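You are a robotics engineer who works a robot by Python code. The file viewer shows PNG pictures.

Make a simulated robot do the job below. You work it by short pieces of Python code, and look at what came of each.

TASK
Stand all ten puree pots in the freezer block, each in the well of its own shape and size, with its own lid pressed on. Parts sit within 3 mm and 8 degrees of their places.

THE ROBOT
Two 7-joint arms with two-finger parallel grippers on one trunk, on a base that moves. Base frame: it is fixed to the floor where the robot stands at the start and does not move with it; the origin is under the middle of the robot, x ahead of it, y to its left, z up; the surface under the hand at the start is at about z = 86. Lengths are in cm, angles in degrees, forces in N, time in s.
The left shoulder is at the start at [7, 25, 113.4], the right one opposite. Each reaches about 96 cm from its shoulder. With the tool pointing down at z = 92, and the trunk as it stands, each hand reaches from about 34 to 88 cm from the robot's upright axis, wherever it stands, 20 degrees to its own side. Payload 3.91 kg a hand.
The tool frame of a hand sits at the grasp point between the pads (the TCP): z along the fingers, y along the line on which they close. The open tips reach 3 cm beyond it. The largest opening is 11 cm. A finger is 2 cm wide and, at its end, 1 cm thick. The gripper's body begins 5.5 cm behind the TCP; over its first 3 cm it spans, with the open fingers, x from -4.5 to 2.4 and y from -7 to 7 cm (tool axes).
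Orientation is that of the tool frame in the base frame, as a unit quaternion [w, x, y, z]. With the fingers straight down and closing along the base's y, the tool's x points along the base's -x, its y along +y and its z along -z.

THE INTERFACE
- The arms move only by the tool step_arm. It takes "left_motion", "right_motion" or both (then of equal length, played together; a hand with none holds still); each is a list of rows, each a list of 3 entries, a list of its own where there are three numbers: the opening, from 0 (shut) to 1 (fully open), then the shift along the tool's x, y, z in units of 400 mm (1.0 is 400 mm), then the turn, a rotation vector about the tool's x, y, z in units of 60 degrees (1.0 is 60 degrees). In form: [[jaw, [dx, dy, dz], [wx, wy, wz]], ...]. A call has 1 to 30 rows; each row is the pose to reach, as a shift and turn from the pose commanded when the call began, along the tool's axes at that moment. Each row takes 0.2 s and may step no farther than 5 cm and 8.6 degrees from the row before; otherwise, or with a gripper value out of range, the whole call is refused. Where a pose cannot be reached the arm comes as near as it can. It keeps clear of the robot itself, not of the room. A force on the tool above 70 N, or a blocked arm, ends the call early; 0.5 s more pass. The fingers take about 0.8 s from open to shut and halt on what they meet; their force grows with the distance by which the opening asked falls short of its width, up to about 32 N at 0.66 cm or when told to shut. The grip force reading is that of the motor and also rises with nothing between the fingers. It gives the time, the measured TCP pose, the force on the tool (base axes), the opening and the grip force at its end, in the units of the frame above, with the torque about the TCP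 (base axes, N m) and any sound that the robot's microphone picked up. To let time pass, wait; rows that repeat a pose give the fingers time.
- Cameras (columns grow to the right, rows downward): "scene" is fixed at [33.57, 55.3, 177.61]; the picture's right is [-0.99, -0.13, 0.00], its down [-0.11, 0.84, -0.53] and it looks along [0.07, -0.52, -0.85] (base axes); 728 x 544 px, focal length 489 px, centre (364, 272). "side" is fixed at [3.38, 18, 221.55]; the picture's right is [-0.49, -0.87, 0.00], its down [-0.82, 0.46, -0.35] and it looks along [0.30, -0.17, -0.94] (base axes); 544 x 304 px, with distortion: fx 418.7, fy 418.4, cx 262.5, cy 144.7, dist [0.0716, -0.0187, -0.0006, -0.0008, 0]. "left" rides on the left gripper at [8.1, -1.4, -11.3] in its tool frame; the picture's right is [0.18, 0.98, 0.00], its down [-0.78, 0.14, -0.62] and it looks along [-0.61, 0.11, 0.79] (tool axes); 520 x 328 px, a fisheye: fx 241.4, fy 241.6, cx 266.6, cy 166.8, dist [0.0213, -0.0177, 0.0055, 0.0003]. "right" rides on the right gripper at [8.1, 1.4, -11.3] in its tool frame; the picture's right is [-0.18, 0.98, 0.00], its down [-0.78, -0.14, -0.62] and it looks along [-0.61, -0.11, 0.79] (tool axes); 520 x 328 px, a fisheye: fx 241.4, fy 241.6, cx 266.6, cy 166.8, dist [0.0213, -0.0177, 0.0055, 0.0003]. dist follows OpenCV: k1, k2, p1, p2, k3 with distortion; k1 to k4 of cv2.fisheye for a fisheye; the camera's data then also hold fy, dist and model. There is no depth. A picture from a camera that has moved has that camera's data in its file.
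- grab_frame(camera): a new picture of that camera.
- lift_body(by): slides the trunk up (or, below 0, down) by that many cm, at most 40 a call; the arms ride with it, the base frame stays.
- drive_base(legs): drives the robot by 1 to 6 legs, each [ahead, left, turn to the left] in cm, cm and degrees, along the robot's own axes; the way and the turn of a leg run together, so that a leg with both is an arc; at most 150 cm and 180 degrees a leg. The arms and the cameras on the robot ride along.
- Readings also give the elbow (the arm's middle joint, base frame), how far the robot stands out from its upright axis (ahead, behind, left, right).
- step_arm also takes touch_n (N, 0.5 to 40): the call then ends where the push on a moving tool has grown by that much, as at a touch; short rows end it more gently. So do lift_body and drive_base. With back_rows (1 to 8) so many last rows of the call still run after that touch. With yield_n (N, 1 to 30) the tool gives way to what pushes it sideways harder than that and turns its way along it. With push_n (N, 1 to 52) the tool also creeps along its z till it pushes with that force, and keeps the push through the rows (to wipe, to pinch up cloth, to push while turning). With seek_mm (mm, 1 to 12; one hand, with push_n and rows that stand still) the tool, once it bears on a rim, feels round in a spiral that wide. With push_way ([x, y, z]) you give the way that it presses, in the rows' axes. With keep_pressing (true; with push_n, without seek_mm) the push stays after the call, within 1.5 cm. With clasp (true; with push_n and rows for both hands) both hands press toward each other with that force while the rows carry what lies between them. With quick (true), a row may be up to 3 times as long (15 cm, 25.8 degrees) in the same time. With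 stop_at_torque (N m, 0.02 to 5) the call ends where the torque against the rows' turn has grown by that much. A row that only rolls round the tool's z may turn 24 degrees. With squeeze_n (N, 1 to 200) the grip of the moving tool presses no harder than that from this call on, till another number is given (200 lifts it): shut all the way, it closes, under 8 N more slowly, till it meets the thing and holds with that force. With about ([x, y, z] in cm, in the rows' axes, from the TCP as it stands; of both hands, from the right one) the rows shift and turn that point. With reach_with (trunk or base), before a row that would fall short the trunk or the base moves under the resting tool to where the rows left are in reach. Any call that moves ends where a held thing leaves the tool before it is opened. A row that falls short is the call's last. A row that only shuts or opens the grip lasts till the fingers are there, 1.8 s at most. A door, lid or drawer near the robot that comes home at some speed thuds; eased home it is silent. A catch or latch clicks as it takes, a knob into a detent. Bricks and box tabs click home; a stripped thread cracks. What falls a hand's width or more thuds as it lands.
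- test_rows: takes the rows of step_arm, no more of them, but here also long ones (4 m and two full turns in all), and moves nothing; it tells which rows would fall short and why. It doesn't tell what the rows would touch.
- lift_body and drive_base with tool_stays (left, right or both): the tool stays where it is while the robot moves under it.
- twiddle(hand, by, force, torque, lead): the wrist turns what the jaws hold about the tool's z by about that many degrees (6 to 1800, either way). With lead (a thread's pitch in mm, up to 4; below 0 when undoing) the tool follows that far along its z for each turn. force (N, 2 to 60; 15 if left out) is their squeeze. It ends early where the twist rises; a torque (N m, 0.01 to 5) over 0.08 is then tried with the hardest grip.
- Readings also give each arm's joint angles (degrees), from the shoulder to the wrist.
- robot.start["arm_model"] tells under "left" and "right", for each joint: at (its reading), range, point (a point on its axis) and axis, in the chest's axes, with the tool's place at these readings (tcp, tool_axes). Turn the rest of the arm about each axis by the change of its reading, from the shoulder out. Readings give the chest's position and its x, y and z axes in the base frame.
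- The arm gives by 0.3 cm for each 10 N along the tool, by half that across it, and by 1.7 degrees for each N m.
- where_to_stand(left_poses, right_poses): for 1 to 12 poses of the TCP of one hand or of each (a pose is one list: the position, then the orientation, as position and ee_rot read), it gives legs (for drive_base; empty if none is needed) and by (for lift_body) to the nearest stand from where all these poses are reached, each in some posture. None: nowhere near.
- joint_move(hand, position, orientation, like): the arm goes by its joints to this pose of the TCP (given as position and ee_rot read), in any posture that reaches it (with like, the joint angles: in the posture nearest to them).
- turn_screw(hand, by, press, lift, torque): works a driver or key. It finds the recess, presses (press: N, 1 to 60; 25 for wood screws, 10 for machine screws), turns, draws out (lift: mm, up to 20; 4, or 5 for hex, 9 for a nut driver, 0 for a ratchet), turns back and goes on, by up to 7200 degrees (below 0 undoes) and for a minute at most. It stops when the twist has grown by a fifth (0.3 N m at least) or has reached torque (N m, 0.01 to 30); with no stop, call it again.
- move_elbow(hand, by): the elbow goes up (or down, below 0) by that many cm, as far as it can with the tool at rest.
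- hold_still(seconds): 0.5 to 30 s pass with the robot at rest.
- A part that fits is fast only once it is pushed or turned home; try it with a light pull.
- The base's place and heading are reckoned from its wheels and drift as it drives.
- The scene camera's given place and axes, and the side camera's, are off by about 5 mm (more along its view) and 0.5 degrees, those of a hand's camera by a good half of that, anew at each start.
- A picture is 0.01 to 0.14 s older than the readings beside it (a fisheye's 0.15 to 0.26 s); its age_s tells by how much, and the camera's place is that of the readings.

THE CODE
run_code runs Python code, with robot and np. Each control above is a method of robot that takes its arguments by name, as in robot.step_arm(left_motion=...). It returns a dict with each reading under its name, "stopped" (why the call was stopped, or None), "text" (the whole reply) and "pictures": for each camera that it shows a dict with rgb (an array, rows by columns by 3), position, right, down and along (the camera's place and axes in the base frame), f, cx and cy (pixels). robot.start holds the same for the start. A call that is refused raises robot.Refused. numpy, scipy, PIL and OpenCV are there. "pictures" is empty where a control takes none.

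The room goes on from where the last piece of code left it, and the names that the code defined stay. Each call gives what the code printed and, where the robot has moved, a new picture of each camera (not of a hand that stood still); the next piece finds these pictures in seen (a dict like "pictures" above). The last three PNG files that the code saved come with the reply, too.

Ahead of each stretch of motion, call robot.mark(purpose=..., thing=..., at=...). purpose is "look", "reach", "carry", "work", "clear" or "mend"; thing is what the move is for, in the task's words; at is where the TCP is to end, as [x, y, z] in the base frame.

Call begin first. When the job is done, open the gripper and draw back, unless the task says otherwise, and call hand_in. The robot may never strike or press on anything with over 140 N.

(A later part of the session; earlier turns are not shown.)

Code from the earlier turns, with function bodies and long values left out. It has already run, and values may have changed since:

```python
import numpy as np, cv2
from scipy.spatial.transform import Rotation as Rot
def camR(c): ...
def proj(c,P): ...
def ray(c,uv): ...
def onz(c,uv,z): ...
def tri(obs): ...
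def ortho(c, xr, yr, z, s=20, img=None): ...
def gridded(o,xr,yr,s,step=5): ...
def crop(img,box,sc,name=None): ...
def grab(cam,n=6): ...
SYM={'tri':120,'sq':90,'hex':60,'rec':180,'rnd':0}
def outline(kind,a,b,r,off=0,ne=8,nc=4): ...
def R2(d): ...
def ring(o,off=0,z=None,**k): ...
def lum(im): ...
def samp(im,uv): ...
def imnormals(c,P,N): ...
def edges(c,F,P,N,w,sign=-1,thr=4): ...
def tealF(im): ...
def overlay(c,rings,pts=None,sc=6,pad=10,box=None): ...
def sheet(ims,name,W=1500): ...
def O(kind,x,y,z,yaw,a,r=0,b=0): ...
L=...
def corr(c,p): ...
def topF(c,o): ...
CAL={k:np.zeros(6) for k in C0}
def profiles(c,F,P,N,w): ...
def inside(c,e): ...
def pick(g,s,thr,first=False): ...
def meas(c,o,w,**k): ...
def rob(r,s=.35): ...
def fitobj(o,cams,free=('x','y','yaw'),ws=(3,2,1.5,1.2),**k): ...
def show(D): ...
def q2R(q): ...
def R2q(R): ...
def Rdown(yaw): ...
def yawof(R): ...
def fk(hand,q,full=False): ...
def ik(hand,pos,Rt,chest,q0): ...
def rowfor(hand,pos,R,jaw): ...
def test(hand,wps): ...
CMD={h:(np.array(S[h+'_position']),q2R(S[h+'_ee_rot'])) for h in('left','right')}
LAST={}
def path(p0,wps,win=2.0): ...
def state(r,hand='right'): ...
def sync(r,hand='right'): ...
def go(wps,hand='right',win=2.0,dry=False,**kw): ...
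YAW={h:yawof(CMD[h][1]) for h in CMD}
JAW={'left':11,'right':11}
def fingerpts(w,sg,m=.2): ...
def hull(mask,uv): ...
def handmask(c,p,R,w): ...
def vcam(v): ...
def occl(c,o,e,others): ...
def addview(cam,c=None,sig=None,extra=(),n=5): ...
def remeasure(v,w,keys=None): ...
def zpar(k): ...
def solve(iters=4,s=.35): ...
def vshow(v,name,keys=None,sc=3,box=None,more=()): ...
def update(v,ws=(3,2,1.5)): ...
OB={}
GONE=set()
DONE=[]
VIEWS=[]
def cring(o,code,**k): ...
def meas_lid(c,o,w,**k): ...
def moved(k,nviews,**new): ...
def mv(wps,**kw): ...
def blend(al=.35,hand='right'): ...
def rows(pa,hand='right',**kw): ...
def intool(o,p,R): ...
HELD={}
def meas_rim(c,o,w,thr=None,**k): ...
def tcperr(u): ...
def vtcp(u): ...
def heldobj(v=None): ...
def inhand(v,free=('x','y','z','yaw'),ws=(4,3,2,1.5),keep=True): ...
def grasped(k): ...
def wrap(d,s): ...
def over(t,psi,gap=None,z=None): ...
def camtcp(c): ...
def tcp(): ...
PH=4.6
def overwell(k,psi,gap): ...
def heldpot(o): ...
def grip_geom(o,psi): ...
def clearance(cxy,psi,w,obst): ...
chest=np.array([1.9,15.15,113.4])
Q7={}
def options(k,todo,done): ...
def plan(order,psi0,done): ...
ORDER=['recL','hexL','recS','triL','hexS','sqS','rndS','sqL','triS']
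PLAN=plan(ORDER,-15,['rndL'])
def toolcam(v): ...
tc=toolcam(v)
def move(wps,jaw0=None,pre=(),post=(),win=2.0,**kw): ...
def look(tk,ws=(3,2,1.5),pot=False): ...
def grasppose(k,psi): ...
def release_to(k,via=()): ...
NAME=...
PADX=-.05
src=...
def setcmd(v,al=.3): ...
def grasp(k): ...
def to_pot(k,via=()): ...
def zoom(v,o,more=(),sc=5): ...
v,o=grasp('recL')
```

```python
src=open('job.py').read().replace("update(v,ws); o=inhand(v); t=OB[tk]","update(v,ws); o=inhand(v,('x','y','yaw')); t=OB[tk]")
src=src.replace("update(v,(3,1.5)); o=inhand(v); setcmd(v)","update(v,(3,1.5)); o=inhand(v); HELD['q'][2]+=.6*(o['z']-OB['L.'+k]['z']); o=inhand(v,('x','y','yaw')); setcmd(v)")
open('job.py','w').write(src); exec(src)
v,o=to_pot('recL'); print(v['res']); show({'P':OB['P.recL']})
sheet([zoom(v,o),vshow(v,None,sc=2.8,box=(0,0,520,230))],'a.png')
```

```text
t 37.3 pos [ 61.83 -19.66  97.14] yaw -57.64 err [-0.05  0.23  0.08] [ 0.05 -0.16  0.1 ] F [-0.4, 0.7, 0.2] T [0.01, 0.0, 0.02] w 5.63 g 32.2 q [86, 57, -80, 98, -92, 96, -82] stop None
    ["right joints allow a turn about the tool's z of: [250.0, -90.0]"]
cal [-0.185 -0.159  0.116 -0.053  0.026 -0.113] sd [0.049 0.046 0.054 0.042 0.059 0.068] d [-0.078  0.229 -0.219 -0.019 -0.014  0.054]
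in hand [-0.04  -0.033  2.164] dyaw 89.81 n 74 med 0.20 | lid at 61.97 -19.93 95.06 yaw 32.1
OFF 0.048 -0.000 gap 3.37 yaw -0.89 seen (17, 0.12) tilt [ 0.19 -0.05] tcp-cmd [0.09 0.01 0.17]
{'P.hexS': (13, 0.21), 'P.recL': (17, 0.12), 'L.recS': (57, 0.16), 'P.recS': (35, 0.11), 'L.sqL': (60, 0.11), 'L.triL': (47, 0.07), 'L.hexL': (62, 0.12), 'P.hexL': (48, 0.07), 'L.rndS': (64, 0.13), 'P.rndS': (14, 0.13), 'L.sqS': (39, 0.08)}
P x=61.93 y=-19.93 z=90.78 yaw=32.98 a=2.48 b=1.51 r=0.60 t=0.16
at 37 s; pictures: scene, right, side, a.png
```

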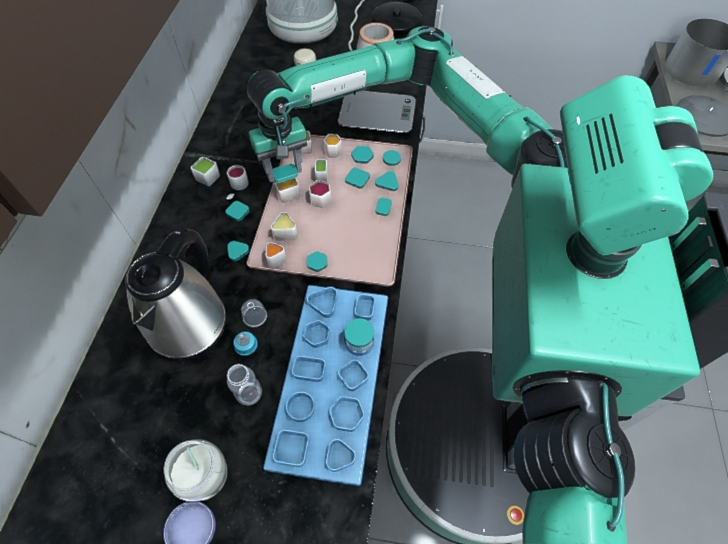

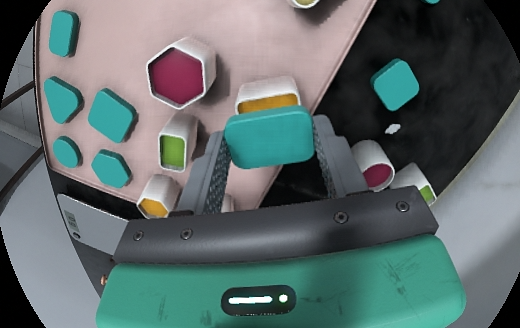

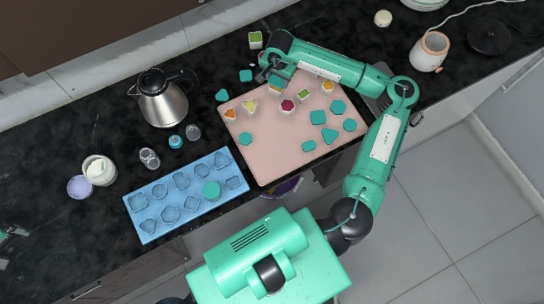

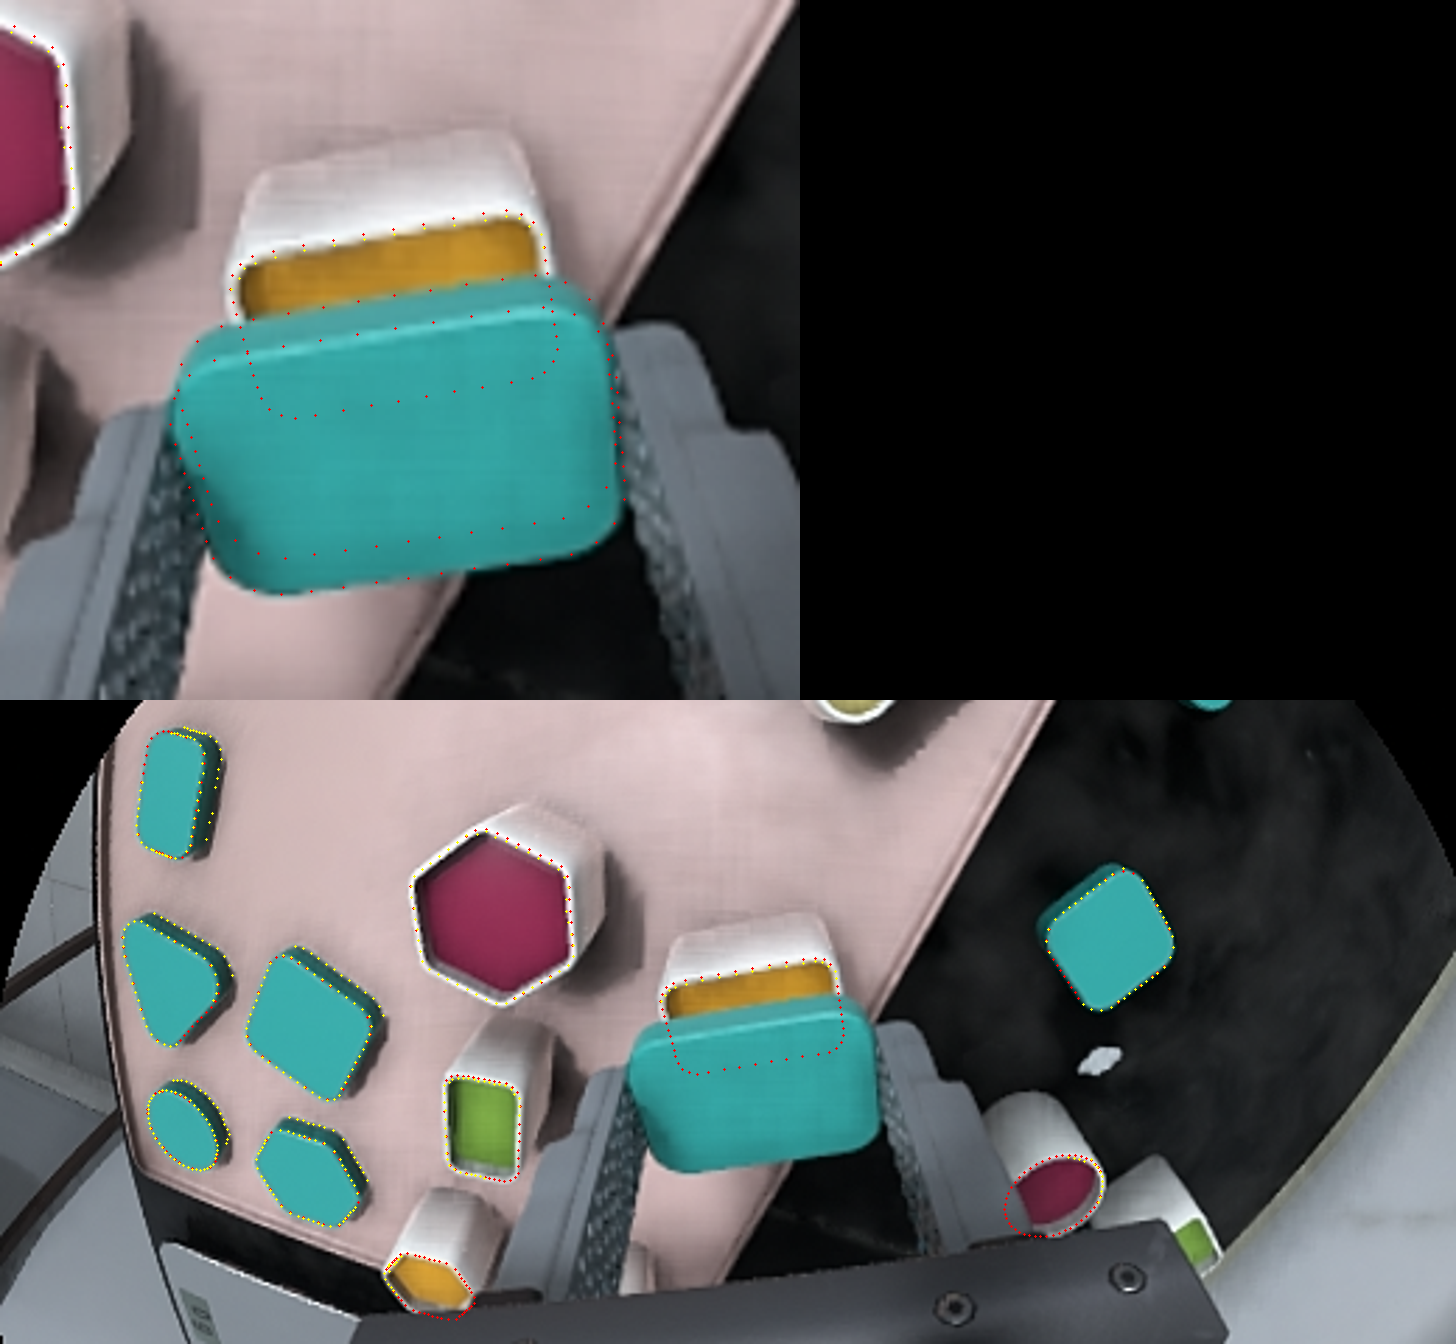

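```python
open('job.py','a').write('''
def press(k,f=22):
    p=CMD['right'][0]; robot.mark(purpose='work',thing='lid of the '+NAME[k]+' pot',at=[p[0],p[1],p[2]-.1])
    r=robot.step_arm(right_motion=[[0,[0,0,0],[0,0,0]]]*4,push_n=f); state(r)
    v,o=look('P.'+k,(2,1.5)); CMD['right'][0][2]-=.035*r['right_ft_force'][2]
    return v,o,'snap' in r['text']
def put_lid(k):
    t=OB['P.'+k]; T=over(t,YAW['right'],.3)
    move([(T[0],T[1],T[2]+.35,T[3],0,1.5),(*T,0,.35)],win=1.5)
    v,o=look('P.'+k,(3,1.5))
    if np.hypot(*o['off'][:2])>.2: return v,o,False
    T=over(t,YAW['right'],0); GONE.add('P.'+k)
    r=rows([(T[0],T[1],T[2]+g,T[3],0) for g in [.15,.03,-.1,-.25,-.4,-.52]],touch_n=4)
    v,o=look('P.'+k,(2,1.5))
    if o['off'][2]>-.3 or r['right_ft_force'][2]>5: return v,o,False
    return press(k)
''')
exec(open('job.py').read())
v,o,ok=put_lid('recL'); print('snapped',ok)
zoom(v,o,[ring(OB['P.recL'],.08,86.42)[0]]).save('a.png')
```

```text
t 38.7 pos [ 61.8  -19.84  94.21] yaw -56.82 err [-0.13  0.04  0.06] [-0.16 -0.05  0.01] F [-0.6, -0.5, -0.4] T [0.0, 0.0, -0.01] w 5.63 g 31.8 q [84, 57, -81, 98, -93, 94, -83] stop None
    ["right joints allow a turn about the tool's z of: [250.0, -90.0]"]
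cal [-0.185 -0.159  0.115 -0.047  0.028 -0.109] sd [0.049 0.045 0.053 0.04  0.056 0.065] d [ 0.023  0.072 -0.09  -0.011  0.003 -0.027]
in hand [-0.034 -0.036  2.163] dyaw 89.92 n 74 med 0.19 | lid at 61.84 -19.93 92.07 yaw 33.1
OFF -0.081 -0.005 gap 0.38 yaw 0.09 seen None tilt [ 0.1  -0.01] tcp-cmd [-0.09 -0.01  0.09]
t 40.4 pos [ 61.89 -19.9   93.33] yaw -56.82 err [-0.04 -0.02 -0.  ] [-0.16 -0.05  0.14] F [-0.8, 0.2, 0.7] T [-0.02, 0.03, -0.01] w 5.63 g 31.5 q [83, 57, -82, 97, -94, 93, -83] stop None
    ["right joints allow a turn about the tool's z of: [250.0, -90.0]"]
cal [-0.187 -0.158  0.111 -0.04   0.025 -0.098] sd [0.049 0.045 0.052 0.039 0.055 0.063] d [ 0.011  0.077 -0.141  0.003 -0.033  0.078]
in hand [-0.036 -0.04   2.163] dyaw 89.96 n 74 med 0.19 | lid at 61.99 -19.94 91.23 yaw 33.1
OFF 0.078 -0.010 gap -0.47 yaw 0.16 seen None tilt [ 0.08 -0.05] tcp-cmd [ 0.07 -0.01  0.06]
t 41.4 pos [ 61.88 -19.79  93.23] yaw -56.97 err [-0.12  0.1  -0.05] [-0.25 -0.22 -0.05] F [-0.8, -2.0, 23.2] T [-0.08, 0.18, -0.01] w 5.63 g 32.4 q [82, 56, -82, 97, -94, 92, -83] stop None
    ["right joints allow a turn about the tool's z of: [250.0, -90.0]", 'heard: snap']
cal [-0.191 -0.151  0.118 -0.027  0.042 -0.114] sd [0.048 0.045 0.052 0.038 0.054 0.061] d [-0.052  0.076  0.03   0.047 -0.02   0.016]
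in hand [-0.04  -0.039  2.163] dyaw 89.98 n 74 med 0.21 | lid at 61.97 -19.94 91.01 yaw 33.1
OFF 0.049 -0.022 gap -0.69 yaw 0.14 seen None tilt [ 0.17 -0.12] tcp-cmd [-0.03  0.   -0.11]
snapped True
at 41 s; pictures: scene, right, side, a.png
```

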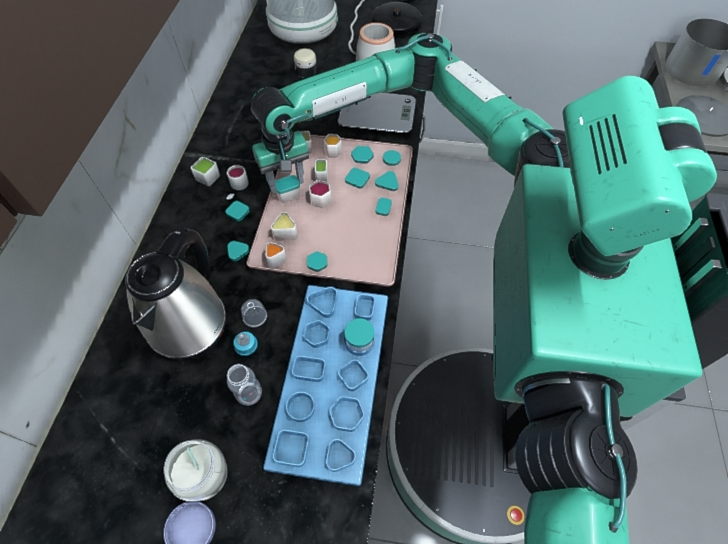

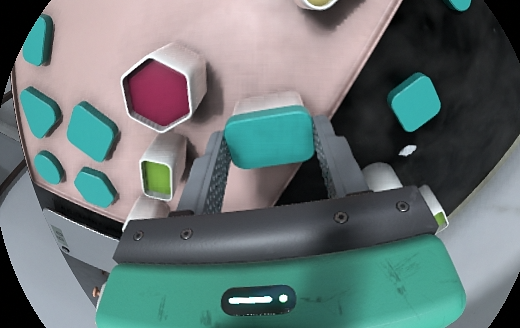

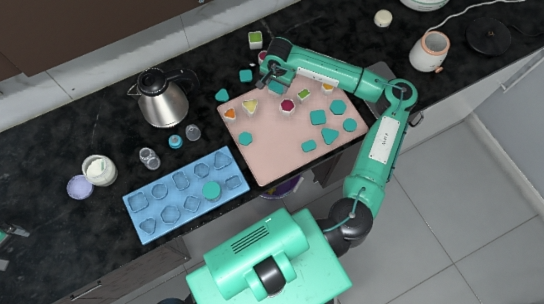

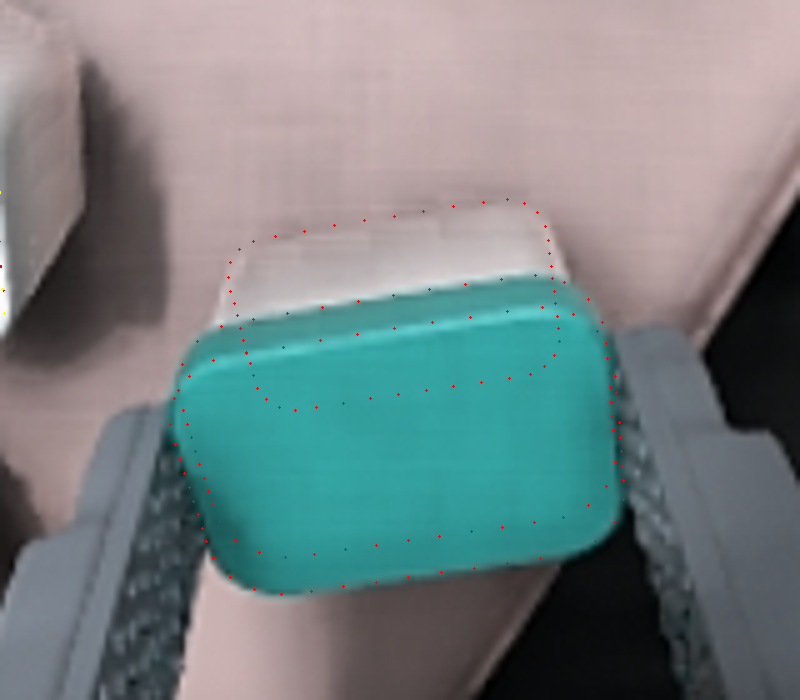

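```python
src=open('job.py').read().replace("T=over(t,YAW['right'],0); GONE.add('P.'+k)","T=over(t,YAW['right'],0); T[:2]+=.35*np.array(o['off'][:2]); GONE.add('P.'+k)")
src+='''
def to_well(k,zc=100.8,via=()):
    T=overwell(k,PLAN[k][2],.7); p=CMD['right'][0].copy(); ps=YAW['right']
    robot.mark(purpose='carry',thing=NAME[k]+' pot',at=[T[0],T[1],T[2]-2.25])
    move([(p[0],p[1],p[2]+1.5,ps,0,1.2),(p[0],p[1],zc,ps,0,3)]+[(*a,0) for a in via]+[(T[0],T[1],zc,T[3],0,4.6),(T[0],T[1],T[2]+.4,T[3],0,1.6),(*T,0,.4)])
    return look('W.'+k,(4,3,2,1.5),pot=True)
def put_pot(k):
    T=overwell(k,YAW['right'],0)
    r=rows([(T[0],T[1],T[2]+g,T[3],0) for g in [.4,.05,-.35,-.75,-1.1,-1.35,-1.5,-1.62,-1.74,-1.86,-1.98]],touch_n=4)
    v,o=look('W.'+k,(3,1.5),pot=True); print('floor %.2f'%(o['z']-PH)); return v,o
def both(v,o,pot=True): sheet([zoom(v,o,[ring(o,-.28,o['z']-PH)[0]] if pot else [],sc=3.5),vshow(v,None,sc=1.8,box=(0,0,520,260))],'a.png')
'''
open('job.py','w').write(src); exec(src)
v,o=to_well('recL',99.8); print(v['res']); both(v,o)
```

```text
t 45.5 pos [48.   24.04 96.89] yaw -90.65 err [-0.1  -0.05 -0.23] [-0.08  0.08 -0.16] F [0.8, -0.6, -1.3] T [-0.03, 0.01, 0.0] w 5.63 g 32.3 q [88, 7, -84, 102, -91, 96, 5] stop None
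    ["right joints allow a turn about the tool's z of: [170.0, -170.0]"]
cal [-0.199 -0.145  0.132 -0.019  0.029 -0.118] sd [0.042 0.041 0.048 0.036 0.048 0.054] d [-0.017  0.09  -0.135  0.052  0.013 -0.056]
in hand [-0.034 -0.032  2.163] dyaw 90.11 n 48 med 0.19 | lid at 47.96 24.11 94.78 yaw -0.6
OFF -0.097 0.087 gap 0.53 yaw 0.14 seen (17, 0.1) tilt [-0.2 -0.2] tcp-cmd [-0.1   0.06 -0.18]
{'W.hexS': (34, 0.12), 'W.recL': (17, 0.1), 'W.hexL': (55, 0.1), 'W.rndS': (66, 0.12), 'W.sqS': (41, 0.11)}
at 45 s; pictures: scene, right, side, a.png
```

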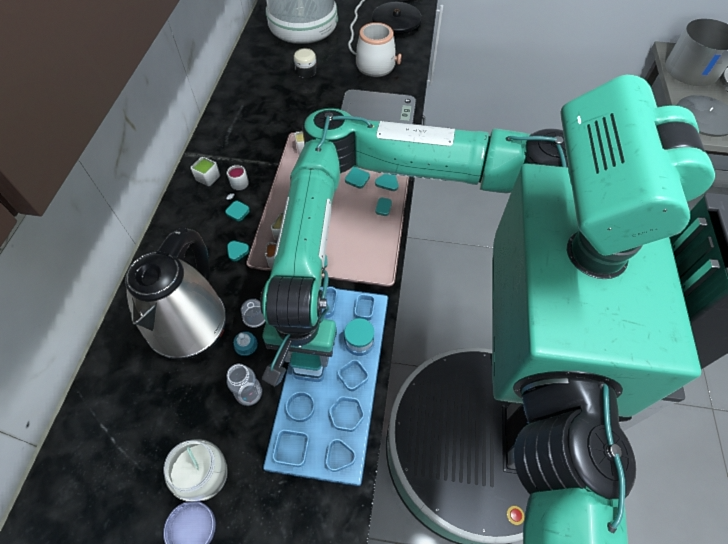

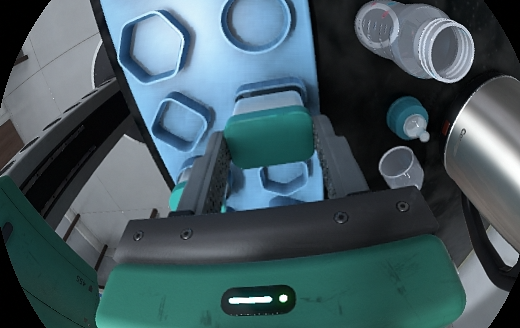

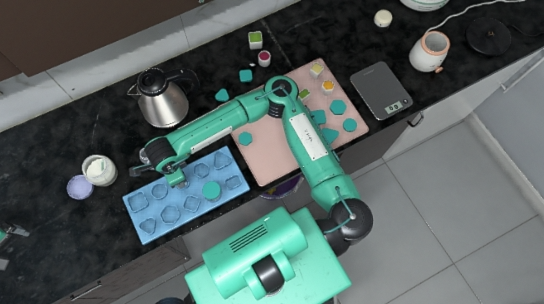

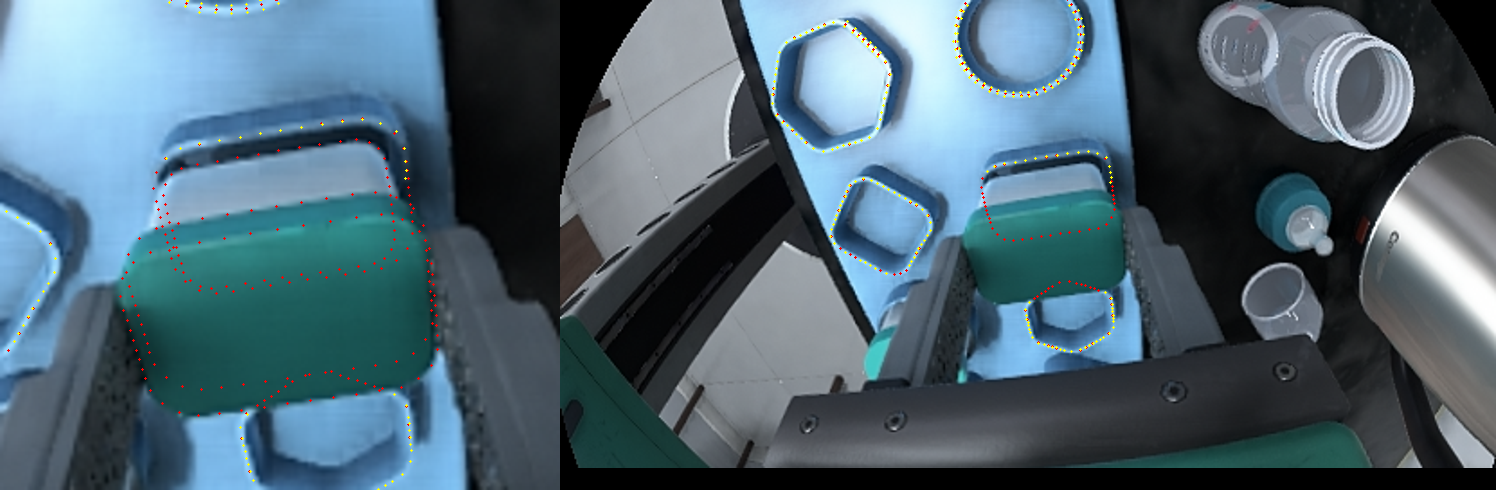

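```python
def seated(o): return o['z']-PH<88.3 and np.hypot(*o['off'][:2])<.2 and abs(o['off'][3])<3
v,o=put_pot('recL'); both(v,o)
if seated(o):
    v=release_to('hexL'); vshow(v,'b.png',sc=2.5,box=(0,0,520,230))
```

```text
t 48.3 pos [48.11 24.09 94.67] yaw -90.65 err [0.02 0.03 0.23] [0.   0.16 0.18] F [-0.3, 0.8, -0.5] T [0.04, -0.01, -0.01] w 5.63 g 32.1 q [86, 7, -86, 102, -93, 94, 5] stop stopped in row 11 (right hand): the force on the tool changed by as much as was asked; the commanded pose now lies on the row's line, as far along as the tool got
    ["right joints allow a turn about the tool's z of: [170.0, -170.0]", "stopped in row 11 (right hand): the force on the tool changed by as much as was asked; the commanded pose now lies on the row's line, as far along as the tool got"]
cal [-0.208 -0.142  0.141 -0.018  0.026 -0.111] sd [0.04  0.039 0.046 0.036 0.046 0.051] d [-0.028 -0.025 -0.021  0.002  0.01   0.008]
in hand [-0.039 -0.044  2.164] dyaw 90.34 n 49 med 0.21 | lid at 48.07 23.97 92.69 yaw -0.3
OFF 0.003 -0.039 gap -1.56 yaw 0.42 seen (34, 0.1) tilt [-0.21 -0.05] tcp-cmd [ 0.03 -0.05  0.42]
floor 88.09
t 48.9 pos [48.11 24.07 94.68] yaw -90.65 err [-0.01  0.06 -0.08] [-0.08 -0.24  0.13] F [-0.5, 0.0, -0.2] T [0.0, 0.01, -0.01] w 6.53 g 0.0 q [86, 7, -86, 102, -93, 94, 5] stop None
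    ["right joints allow a turn about the tool's z of: [170.0, -170.0]"]
t 53.2 pos [ 45.93 -35.99  94.22] yaw -57.80 err [-0.04 -0.1  -0.18] [ 0.21  0.15 -0.02] F [1.1, -0.4, -0.9] T [-0.01, -0.03, -0.04] w 6.53 g 0.1 q [77, 89, -77, 114, -90, 90, -97] stop None
    ["right joints allow a turn about the tool's z of: [270.0, -70.0]"]
cal [-0.195 -0.142  0.151 -0.017  0.008 -0.09 ] sd [0.039 0.039 0.045 0.035 0.044 0.048] d [ 0.037  0.073  0.055 -0.006  0.015  0.021]
{'P.recS': (48, 0.08), 'L.sqL': (27, 0.19), 'L.hexL': (60, 0.1), 'P.hexL': (9, 0.04), 'L.rndS': (56, 0.1), 'P.sqS': (18, 0.11)}
hexL x=46.01 y=-35.90 z=87.31 yaw=32.21 a=2.67 b=0.00 r=1.07 h=0.91
at 53 s; pictures: scene, right, side, a.png, b.png
```

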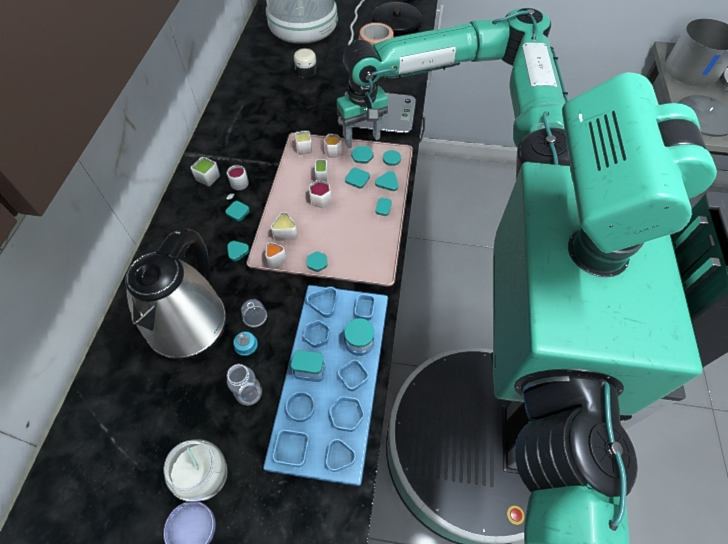

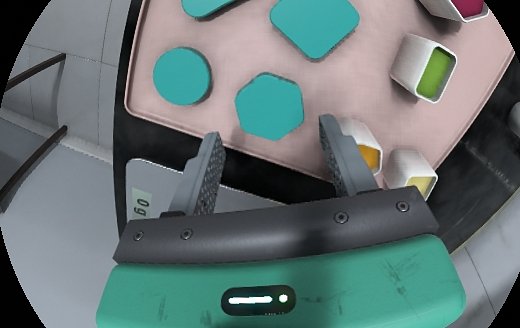

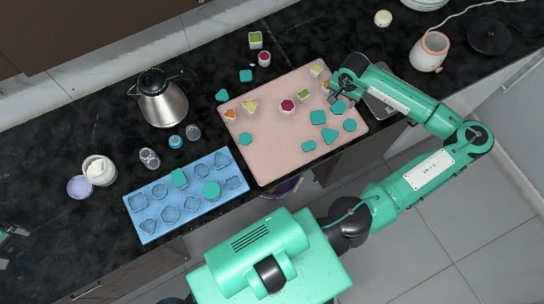

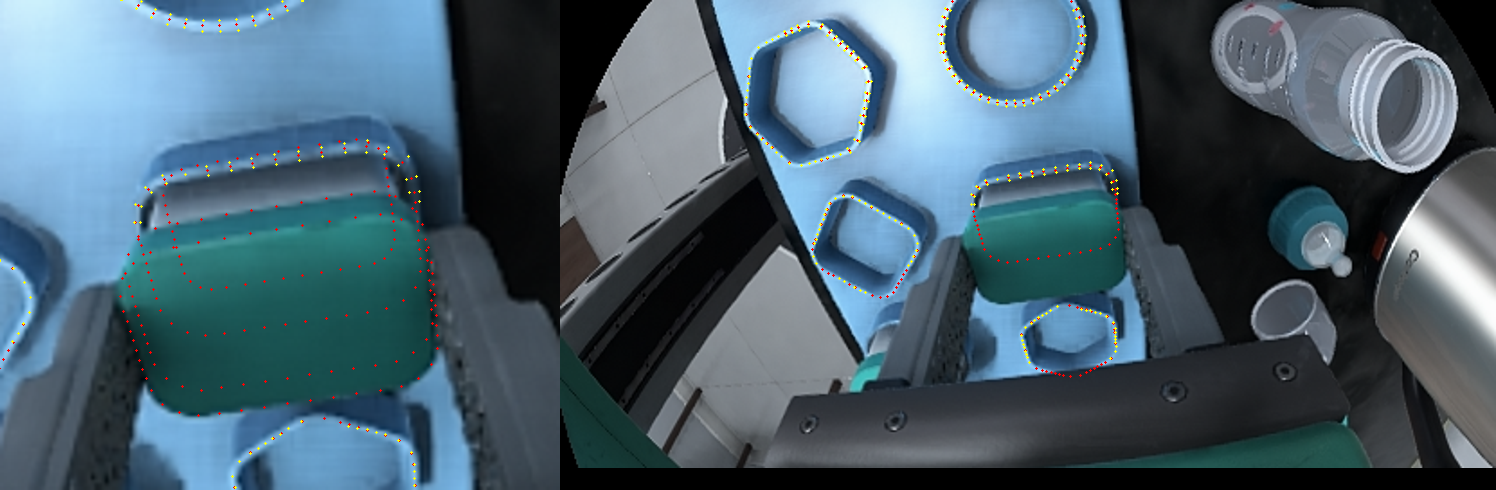

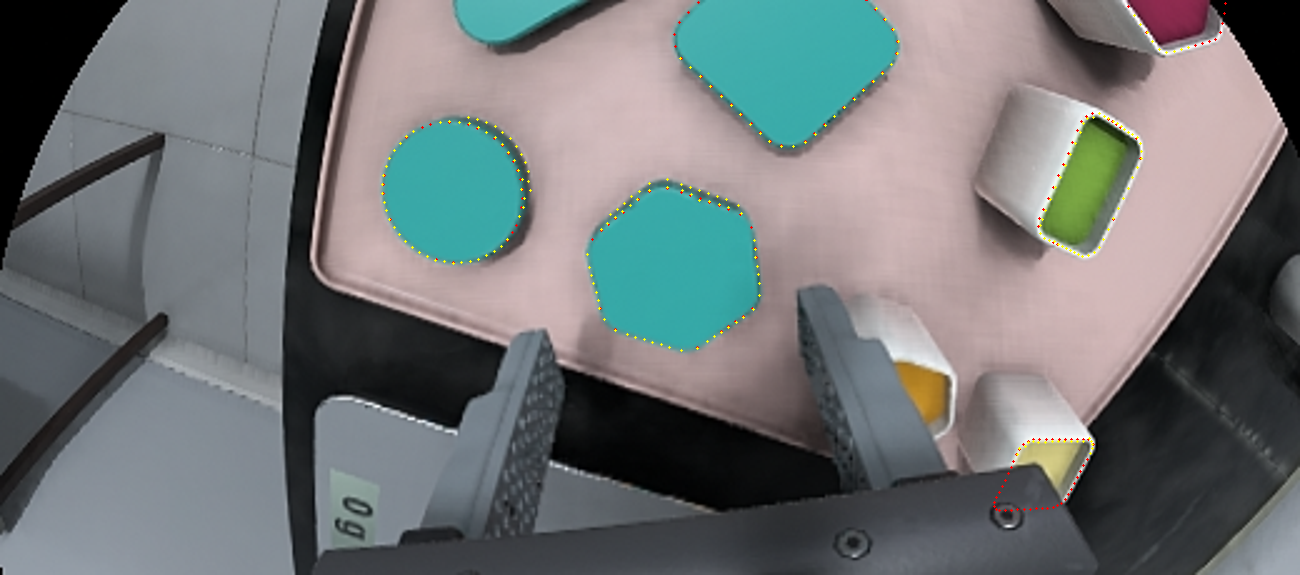

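```python
e=onz(vcam(v),[(450/2.5,318/2.5),(620/2.5,375/2.5)],86.5); print(e)
G,w=grasppose('hexL',YAW['right']); cor=np.array([G[:2]+(Rdown(G[3])@[sx,sy*(w/2+1.45),0])[:2] for sx in(-1,1) for sy in(-1,1)]); print(cor[:,1].min())
assert cor[:,1].min()>e[:,1].max()+.2
v,o=grasp('hexL')
assert abs(LAST['right_grip_width']-w)<.2
v,o=to_pot('hexL'); print(v['res']); both(v,o,False)
```

```text
[[ 39.15623763 -40.75946488  86.5       ]
 [ 45.86294895 -40.83179334  86.5       ]]
-38.91777841664676
t 55.3 pos [ 45.79 -35.77  89.68] yaw -57.90 err [-0.17  0.1   0.18] [ 0.3  -0.17 -0.1 ] F [-0.4, -0.1, 0.6] T [0.01, 0.01, 0.02] w 5.33 g 31.7 q [72, 89, -80, 114, -93, 83, -97] stop None
    ["right joints allow a turn about the tool's z of: [260.0, -70.0]"]
cal [-0.2   -0.156  0.163 -0.024  0.012 -0.102] sd [0.038 0.039 0.043 0.035 0.042 0.046] d [-0.038 -0.129  0.062  0.034 -0.025  0.024]
in hand [-0.094 -0.063  2.02 ] dyaw 90.30 n 92 med 0.10 | lid at 45.89 -35.99 87.45 yaw 32.4
in hand [-0.135 -0.067  2.103] dyaw 90.22 n 92 med 0.29 | lid at 45.91 -36.02 87.36 yaw 32.3
width model 5.34 tcp [ 45.88 -35.88  89.47]
t 57.8 pos [ 53.87 -19.28  96.91] yaw -70.46 err [-0.12  0.22 -0.09] [0.   0.   0.14] F [0.5, 0.5, -0.6] T [0.0, -0.04, 0.02] w 5.33 g 32.1 q [84, 65, -78, 113, -90, 96, -62] stop None
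    ["right joints allow a turn about the tool's z of: [230.0, -110.0]"]
cal [-0.197 -0.147  0.17  -0.029  0.016 -0.112] sd [0.037 0.038 0.043 0.034 0.042 0.045] d [-0.082  0.288 -0.228 -0.045 -0.065 -0.065]
in hand [-0.167 -0.094  2.103] dyaw 90.77 n 78 med 0.32 | lid at 53.99 -19.55 94.98 yaw 20.3
OFF 0.004 0.100 gap 3.28 yaw 0.69 seen (16, 0.08) tilt [-0.03 -0.17] tcp-cmd [0.03 0.15 0.08]
{'L.recS': (67, 0.11), 'P.recS': (20, 0.1), 'L.sqL': (33, 0.12), 'L.triL': (55, 0.1), 'P.triL': (17, 0.09), 'P.hexL': (16, 0.08), 'L.rndS': (64, 0.12), 'P.rndS': (28, 0.1), 'L.sqS': (48, 0.12)}
at 58 s; pictures: scene, right, side, a.png
```

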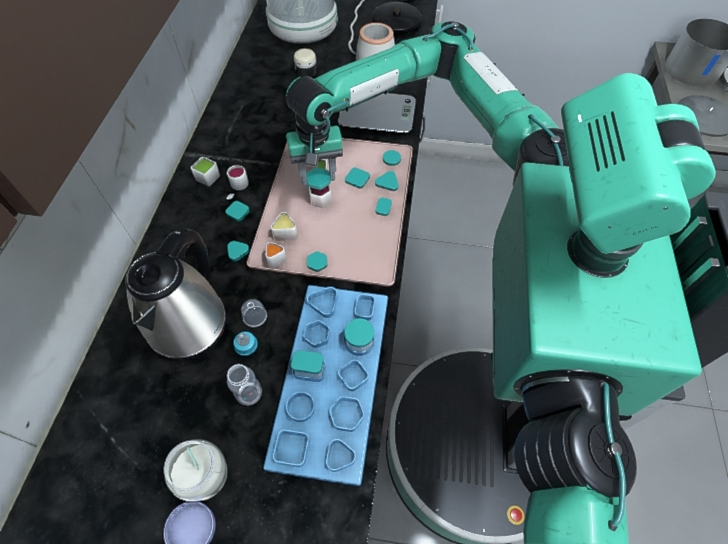

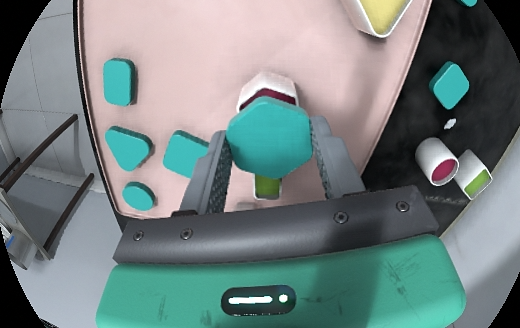

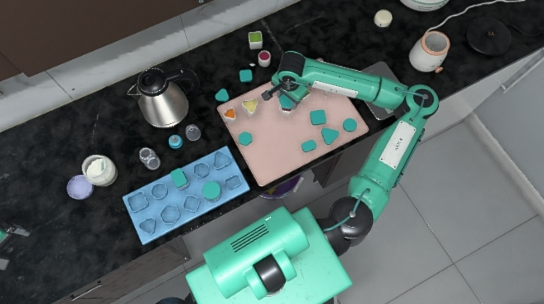

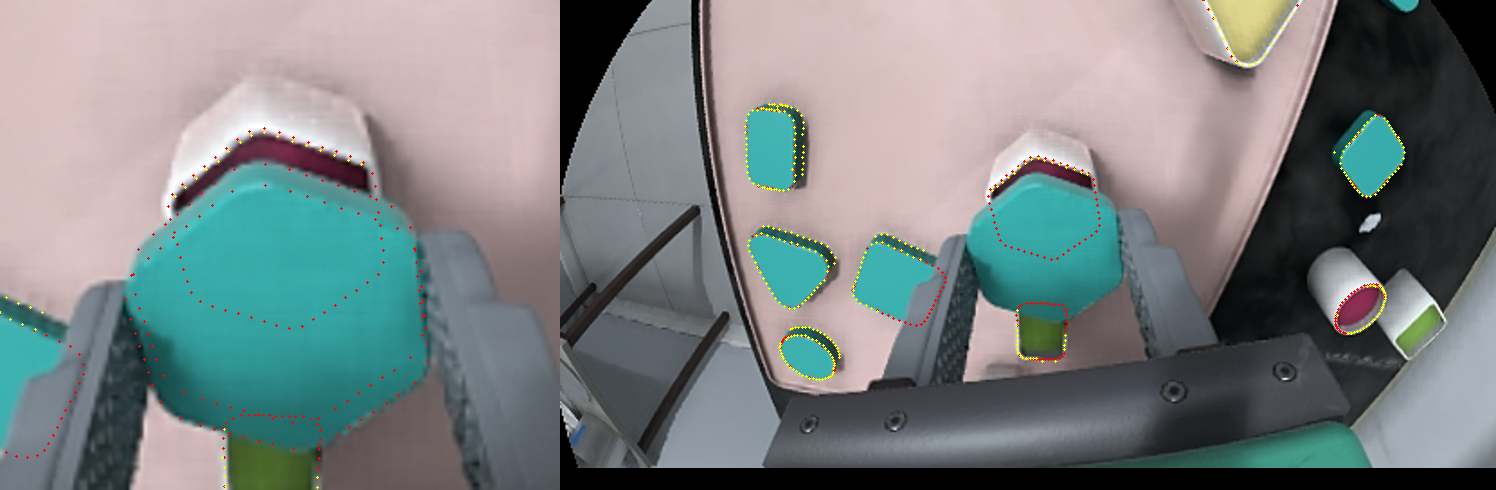

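```python
src=open('job.py').read().replace("+=.6*(o['z']","+=.9*(o['z']").replace("inhand(v,('x','y','yaw'))","inhand(v,('x','y','yaw','a','b'))")
open('job.py','w').write(src); exec(src)
HELD['q'][2]=2.145; o=inhand(v,('x','y','yaw','a','b'))
v,o,ok=put_lid('hexL'); print('snapped',ok); zoom(v,o,[ring(OB['P.hexL'],.08,86.42)[0]],3.5).save('b.png')
if ok:
    v,o=to_well('hexL'); print(v['res']); both(v,o)
```

```text
in hand [-0.184 -0.079  2.145] dyaw 90.57 n 71 med 0.13 | lid at 54.01 -19.56 94.94 yaw 20.1
t 59.1 pos [ 53.91 -19.19  94.22] yaw -70.88 err [-0.09  0.26  0.08] [-0.19  0.13  0.05] F [0.4, 0.2, -1.3] T [0.02, -0.02, 0.02] w 5.33 g 31.8 q [81, 65, -79, 113, -93, 94, -62] stop None
    ["right joints allow a turn about the tool's z of: [230.0, -110.0]"]
cal [-0.185 -0.149  0.173 -0.03   0.012 -0.111] sd [0.037 0.038 0.042 0.033 0.041 0.045] d [ 0.067  0.196 -0.083 -0.051  0.    -0.02 ]
in hand [-0.186 -0.058  2.145] dyaw 90.41 n 86 med 0.17 | lid at 54.04 -19.66 92.17 yaw 19.5
OFF 0.052 -0.023 gap 0.48 yaw -0.15 seen None tilt [-0.08 -0.17] tcp-cmd [ 0.04 -0.01  0.18]
t 60.7 pos [ 53.81 -19.47  93.45] yaw -70.88 err [-0.19 -0.02  0.13] [-0.19  0.13 -0.1 ] F [0.3, 0.6, -0.3] T [-0.03, 0.0, -0.05] w 5.33 g 32.1 q [80, 65, -80, 113, -93, 93, -62] stop None
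    ["right joints allow a turn about the tool's z of: [230.0, -110.0]"]
cal [-0.195 -0.15   0.169 -0.028  0.016 -0.109] sd [0.036 0.037 0.042 0.033 0.041 0.044] d [-0.041 -0.018 -0.154  0.003  0.087  0.016]
in hand [-0.184 -0.074  2.146] dyaw 90.28 n 86 med 0.18 | lid at 53.98 -19.65 91.33 yaw 19.4
OFF 0.000 -0.007 gap -0.37 yaw -0.26 seen None tilt [-0.09 -0.17] tcp-cmd [-0.    0.    0.15]
t 61.7 pos [ 53.92 -19.29  93.09] yaw -70.94 err [-0.07  0.15 -0.32] [-0.01 -0.12 -0.13] F [-2.0, -2.8, 22.4] T [0.01, 0.18, 0.01] w 5.33 g 31.7 q [80, 65, -80, 112, -94, 92, -62] stop None
    ["right joints allow a turn about the tool's z of: [230.0, -110.0]", 'heard: snap']
cal [-0.194 -0.145  0.174 -0.02   0.02  -0.108] sd [0.036 0.037 0.042 0.032 0.041 0.044] d [-0.051  0.096 -0.038  0.026  0.063  0.066]
in hand [-0.188 -0.067  2.145] dyaw 90.25 n 88 med 0.19 | lid at 54.01 -19.65 90.93 yaw 19.3
OFF 0.029 -0.005 gap -0.76 yaw -0.32 seen None tilt [ 0.13 -0.15] tcp-cmd [ 0.02  0.   -0.33]
snapped True
t 66.2 pos [39.25 31.74 97.03] yaw -61.34 err [-0.31  0.04 -0.06] [ 0.    0.   -0.22] F [-0.2, -0.1, -1.3] T [-0.02, -0.01, -0.01] w 5.33 g 32.0 q [89, -5, -85, 102, -90, 95, -11] stop None
    ["right joints allow a turn about the tool's z of: [180.0, -160.0]"]
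cal [-0.192 -0.144  0.175 -0.025  0.01  -0.099] sd [0.036 0.037 0.041 0.032 0.039 0.042] d [-0.035  0.116 -0.157 -0.015 -0.042 -0.004]
in hand [-0.132 -0.064  2.146] dyaw 90.25 n 59 med 0.18 | lid at 39.38 31.59 95.09 yaw 29.0
OFF -0.219 0.086 gap 0.85 yaw -0.12 seen (20, 0.1) tilt [-0.12 -0.01] tcp-cmd [-0.18  0.03  0.15]
{'W.sqL': (46, 0.05), 'W.hexL': (20, 0.1), 'W.rndS': (15, 0.26), 'W.triS': (54, 0.08), 'W.sqS': (8, 0.13)}
at 66 s; pictures: scene, right, side, b.png, a.png
```

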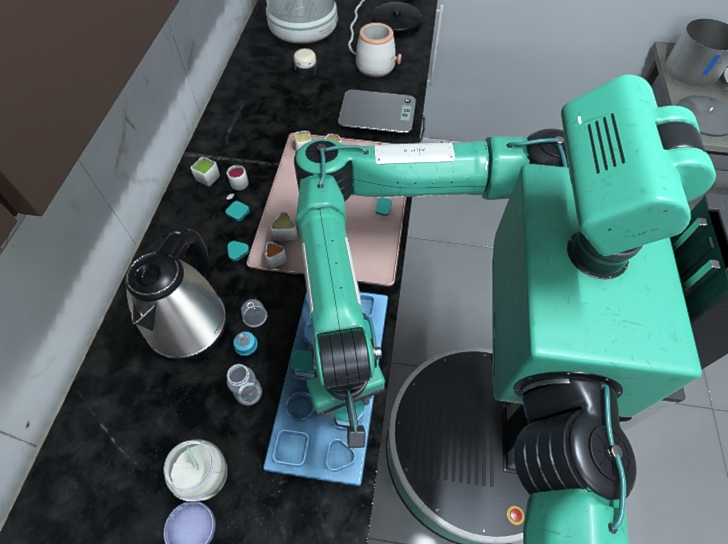

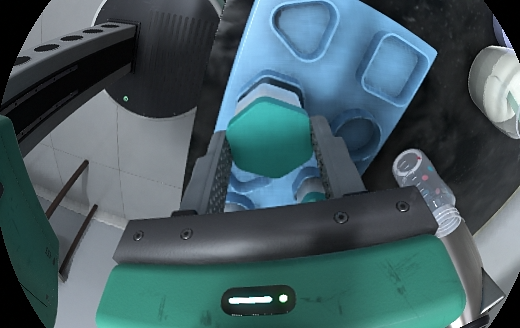

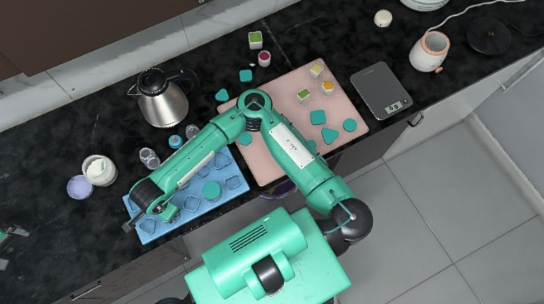

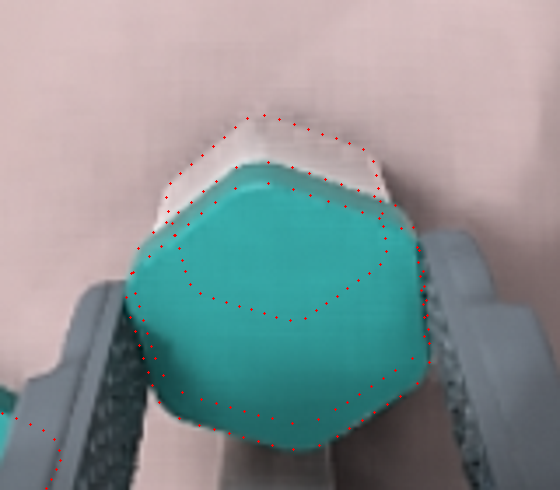

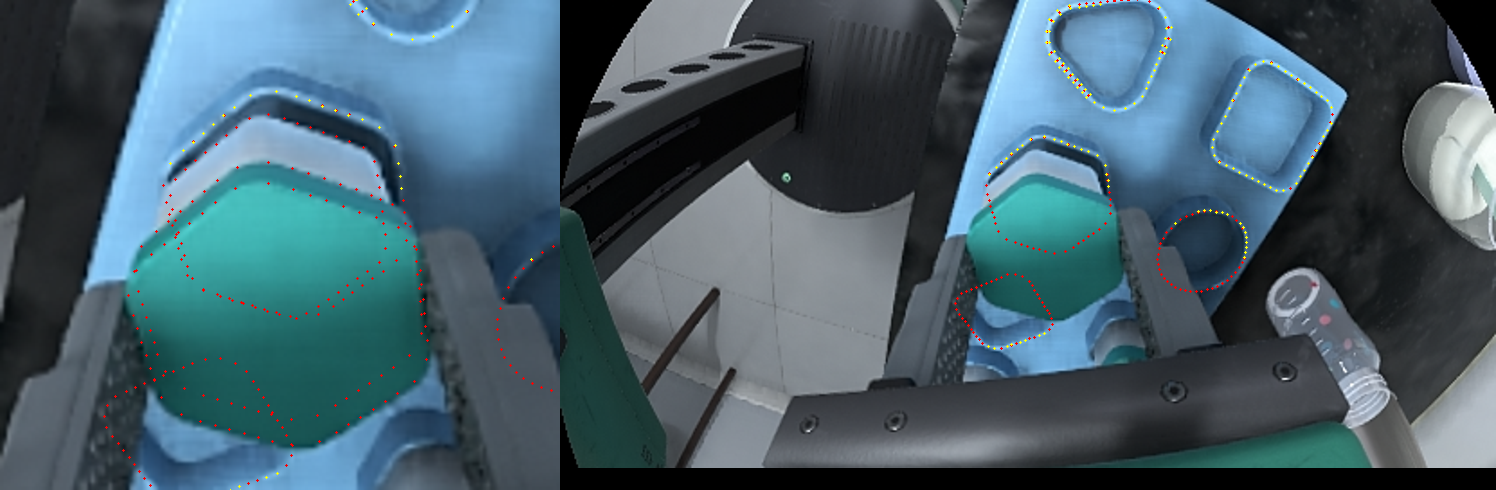

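```python
open('job.py','a').write('''
def look(tk,ws=(3,2,1.5),pot=False):
    h=heldobj(); v=addview('right',extra=[h]+([dict(h,h=PH,a=h['a']-.3,b=h['b']-.3,r=h['r']-.3)] if pot else [])); update(v,ws); t=OB[tk]; p,R=vtcp(v)
    if pot:
        o2=inhand(v,('x','y','yaw'),keep=False); o=heldobj(v)
        if np.hypot(o['x']-o2['x'],o['y']-o2['y'])>.15: print('!!! SHIFTED IN HAND')
    else: o=inhand(v,('x','y','yaw','a','b'))
    o['off']=(o['x']-t['x'],o['y']-t['y'],o['z']-(PH if pot else o['h'])-t['z'],wrap(o['yaw']-t['yaw'],SYM[t['kind']]))
    print('OFF %.3f %.3f gap %.2f yaw %.2f'%o['off'],'seen',v['res'].get(tk),'tilt',np.degrees(R[:2,2]).round(2),'tcp-cmd',(p-CMD['right'][0]).round(2),'seen-read',(p-v['p']).round(2))
    setcmd(v); return v,o
def update(v,ws=(3,2,1.5)):
    for w in ws: remeasure(v,w); solve(2,max(.35,w/3))
def state(r,hand='right'):
    LAST.update({k:v for k,v in r.items() if k!='pictures'})
    ex=[l for l in r['text'].splitlines() if l and not l.startswith(('time_s','left','right','trunk','robot x','stands','chest','stopped in'))]
    print('t',r['time_s'],'pos',r[hand+'_position'],'F',r[hand+'_ft_force'],'T',r[hand+'_torque'],'w',r[hand+'_grip_width'],'q',np.round(r[hand+'_joint angles']).astype(int).tolist(),'stop',(r['stopped'] or '')[:70],ex)
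''')
exec(open('job.py').read())
HELD['q'][0]=-.17
v,o=put_pot('hexL'); both(v,o)
if seated(o):
    v=release_to('recS'); vshow(v,'b.png',sc=2.5,box=(0,0,520,230))
```

```text
t 68.8 pos [39.57, 31.67, 94.69] F [0.3, 0.0, -0.1] T [0.02, 0.0, -0.02] w 5.33 q [87, -5, -87, 102, -93, 93, -12] stop stopped in row 10 (right hand): the force on the tool changed by as mu []
in hand [-0.161 -0.065  2.145] dyaw 90.23 n 60 med 0.20 | lid at 39.62 31.55 92.64 yaw 29.0
OFF 0.012 0.017 gap -1.61 yaw -0.02 seen (36, 0.15) tilt [-0.12  0.05] tcp-cmd [0.03 0.03 0.37] seen-read [-0.05 -0.09  0.15]
floor 88.04
t 69.4 pos [39.59, 31.66, 94.7] F [-0.1, 0.2, 0.4] T [0.0, 0.02, -0.01] w 6.25 q [87, -5, -87, 102, -92, 94, -12] stop  []
t 73.2 pos [38.56, -19.53, 94.46] F [0.9, 0.3, -0.1] T [0.0, -0.01, 0.02] w 4.62 q [79, 82, -79, 138, -92, 91, -27] stop  []
{'L.recS': (57, 0.1), 'P.recS': (48, 0.07), 'L.sqL': (27, 0.1), 'L.triL': (44, 0.11)}
recS x=38.57 y=-19.41 z=87.32 yaw=83.53 a=2.39 b=1.66 r=0.96 h=0.91
at 73 s; pictures: scene, right, side, a.png, b.png
```

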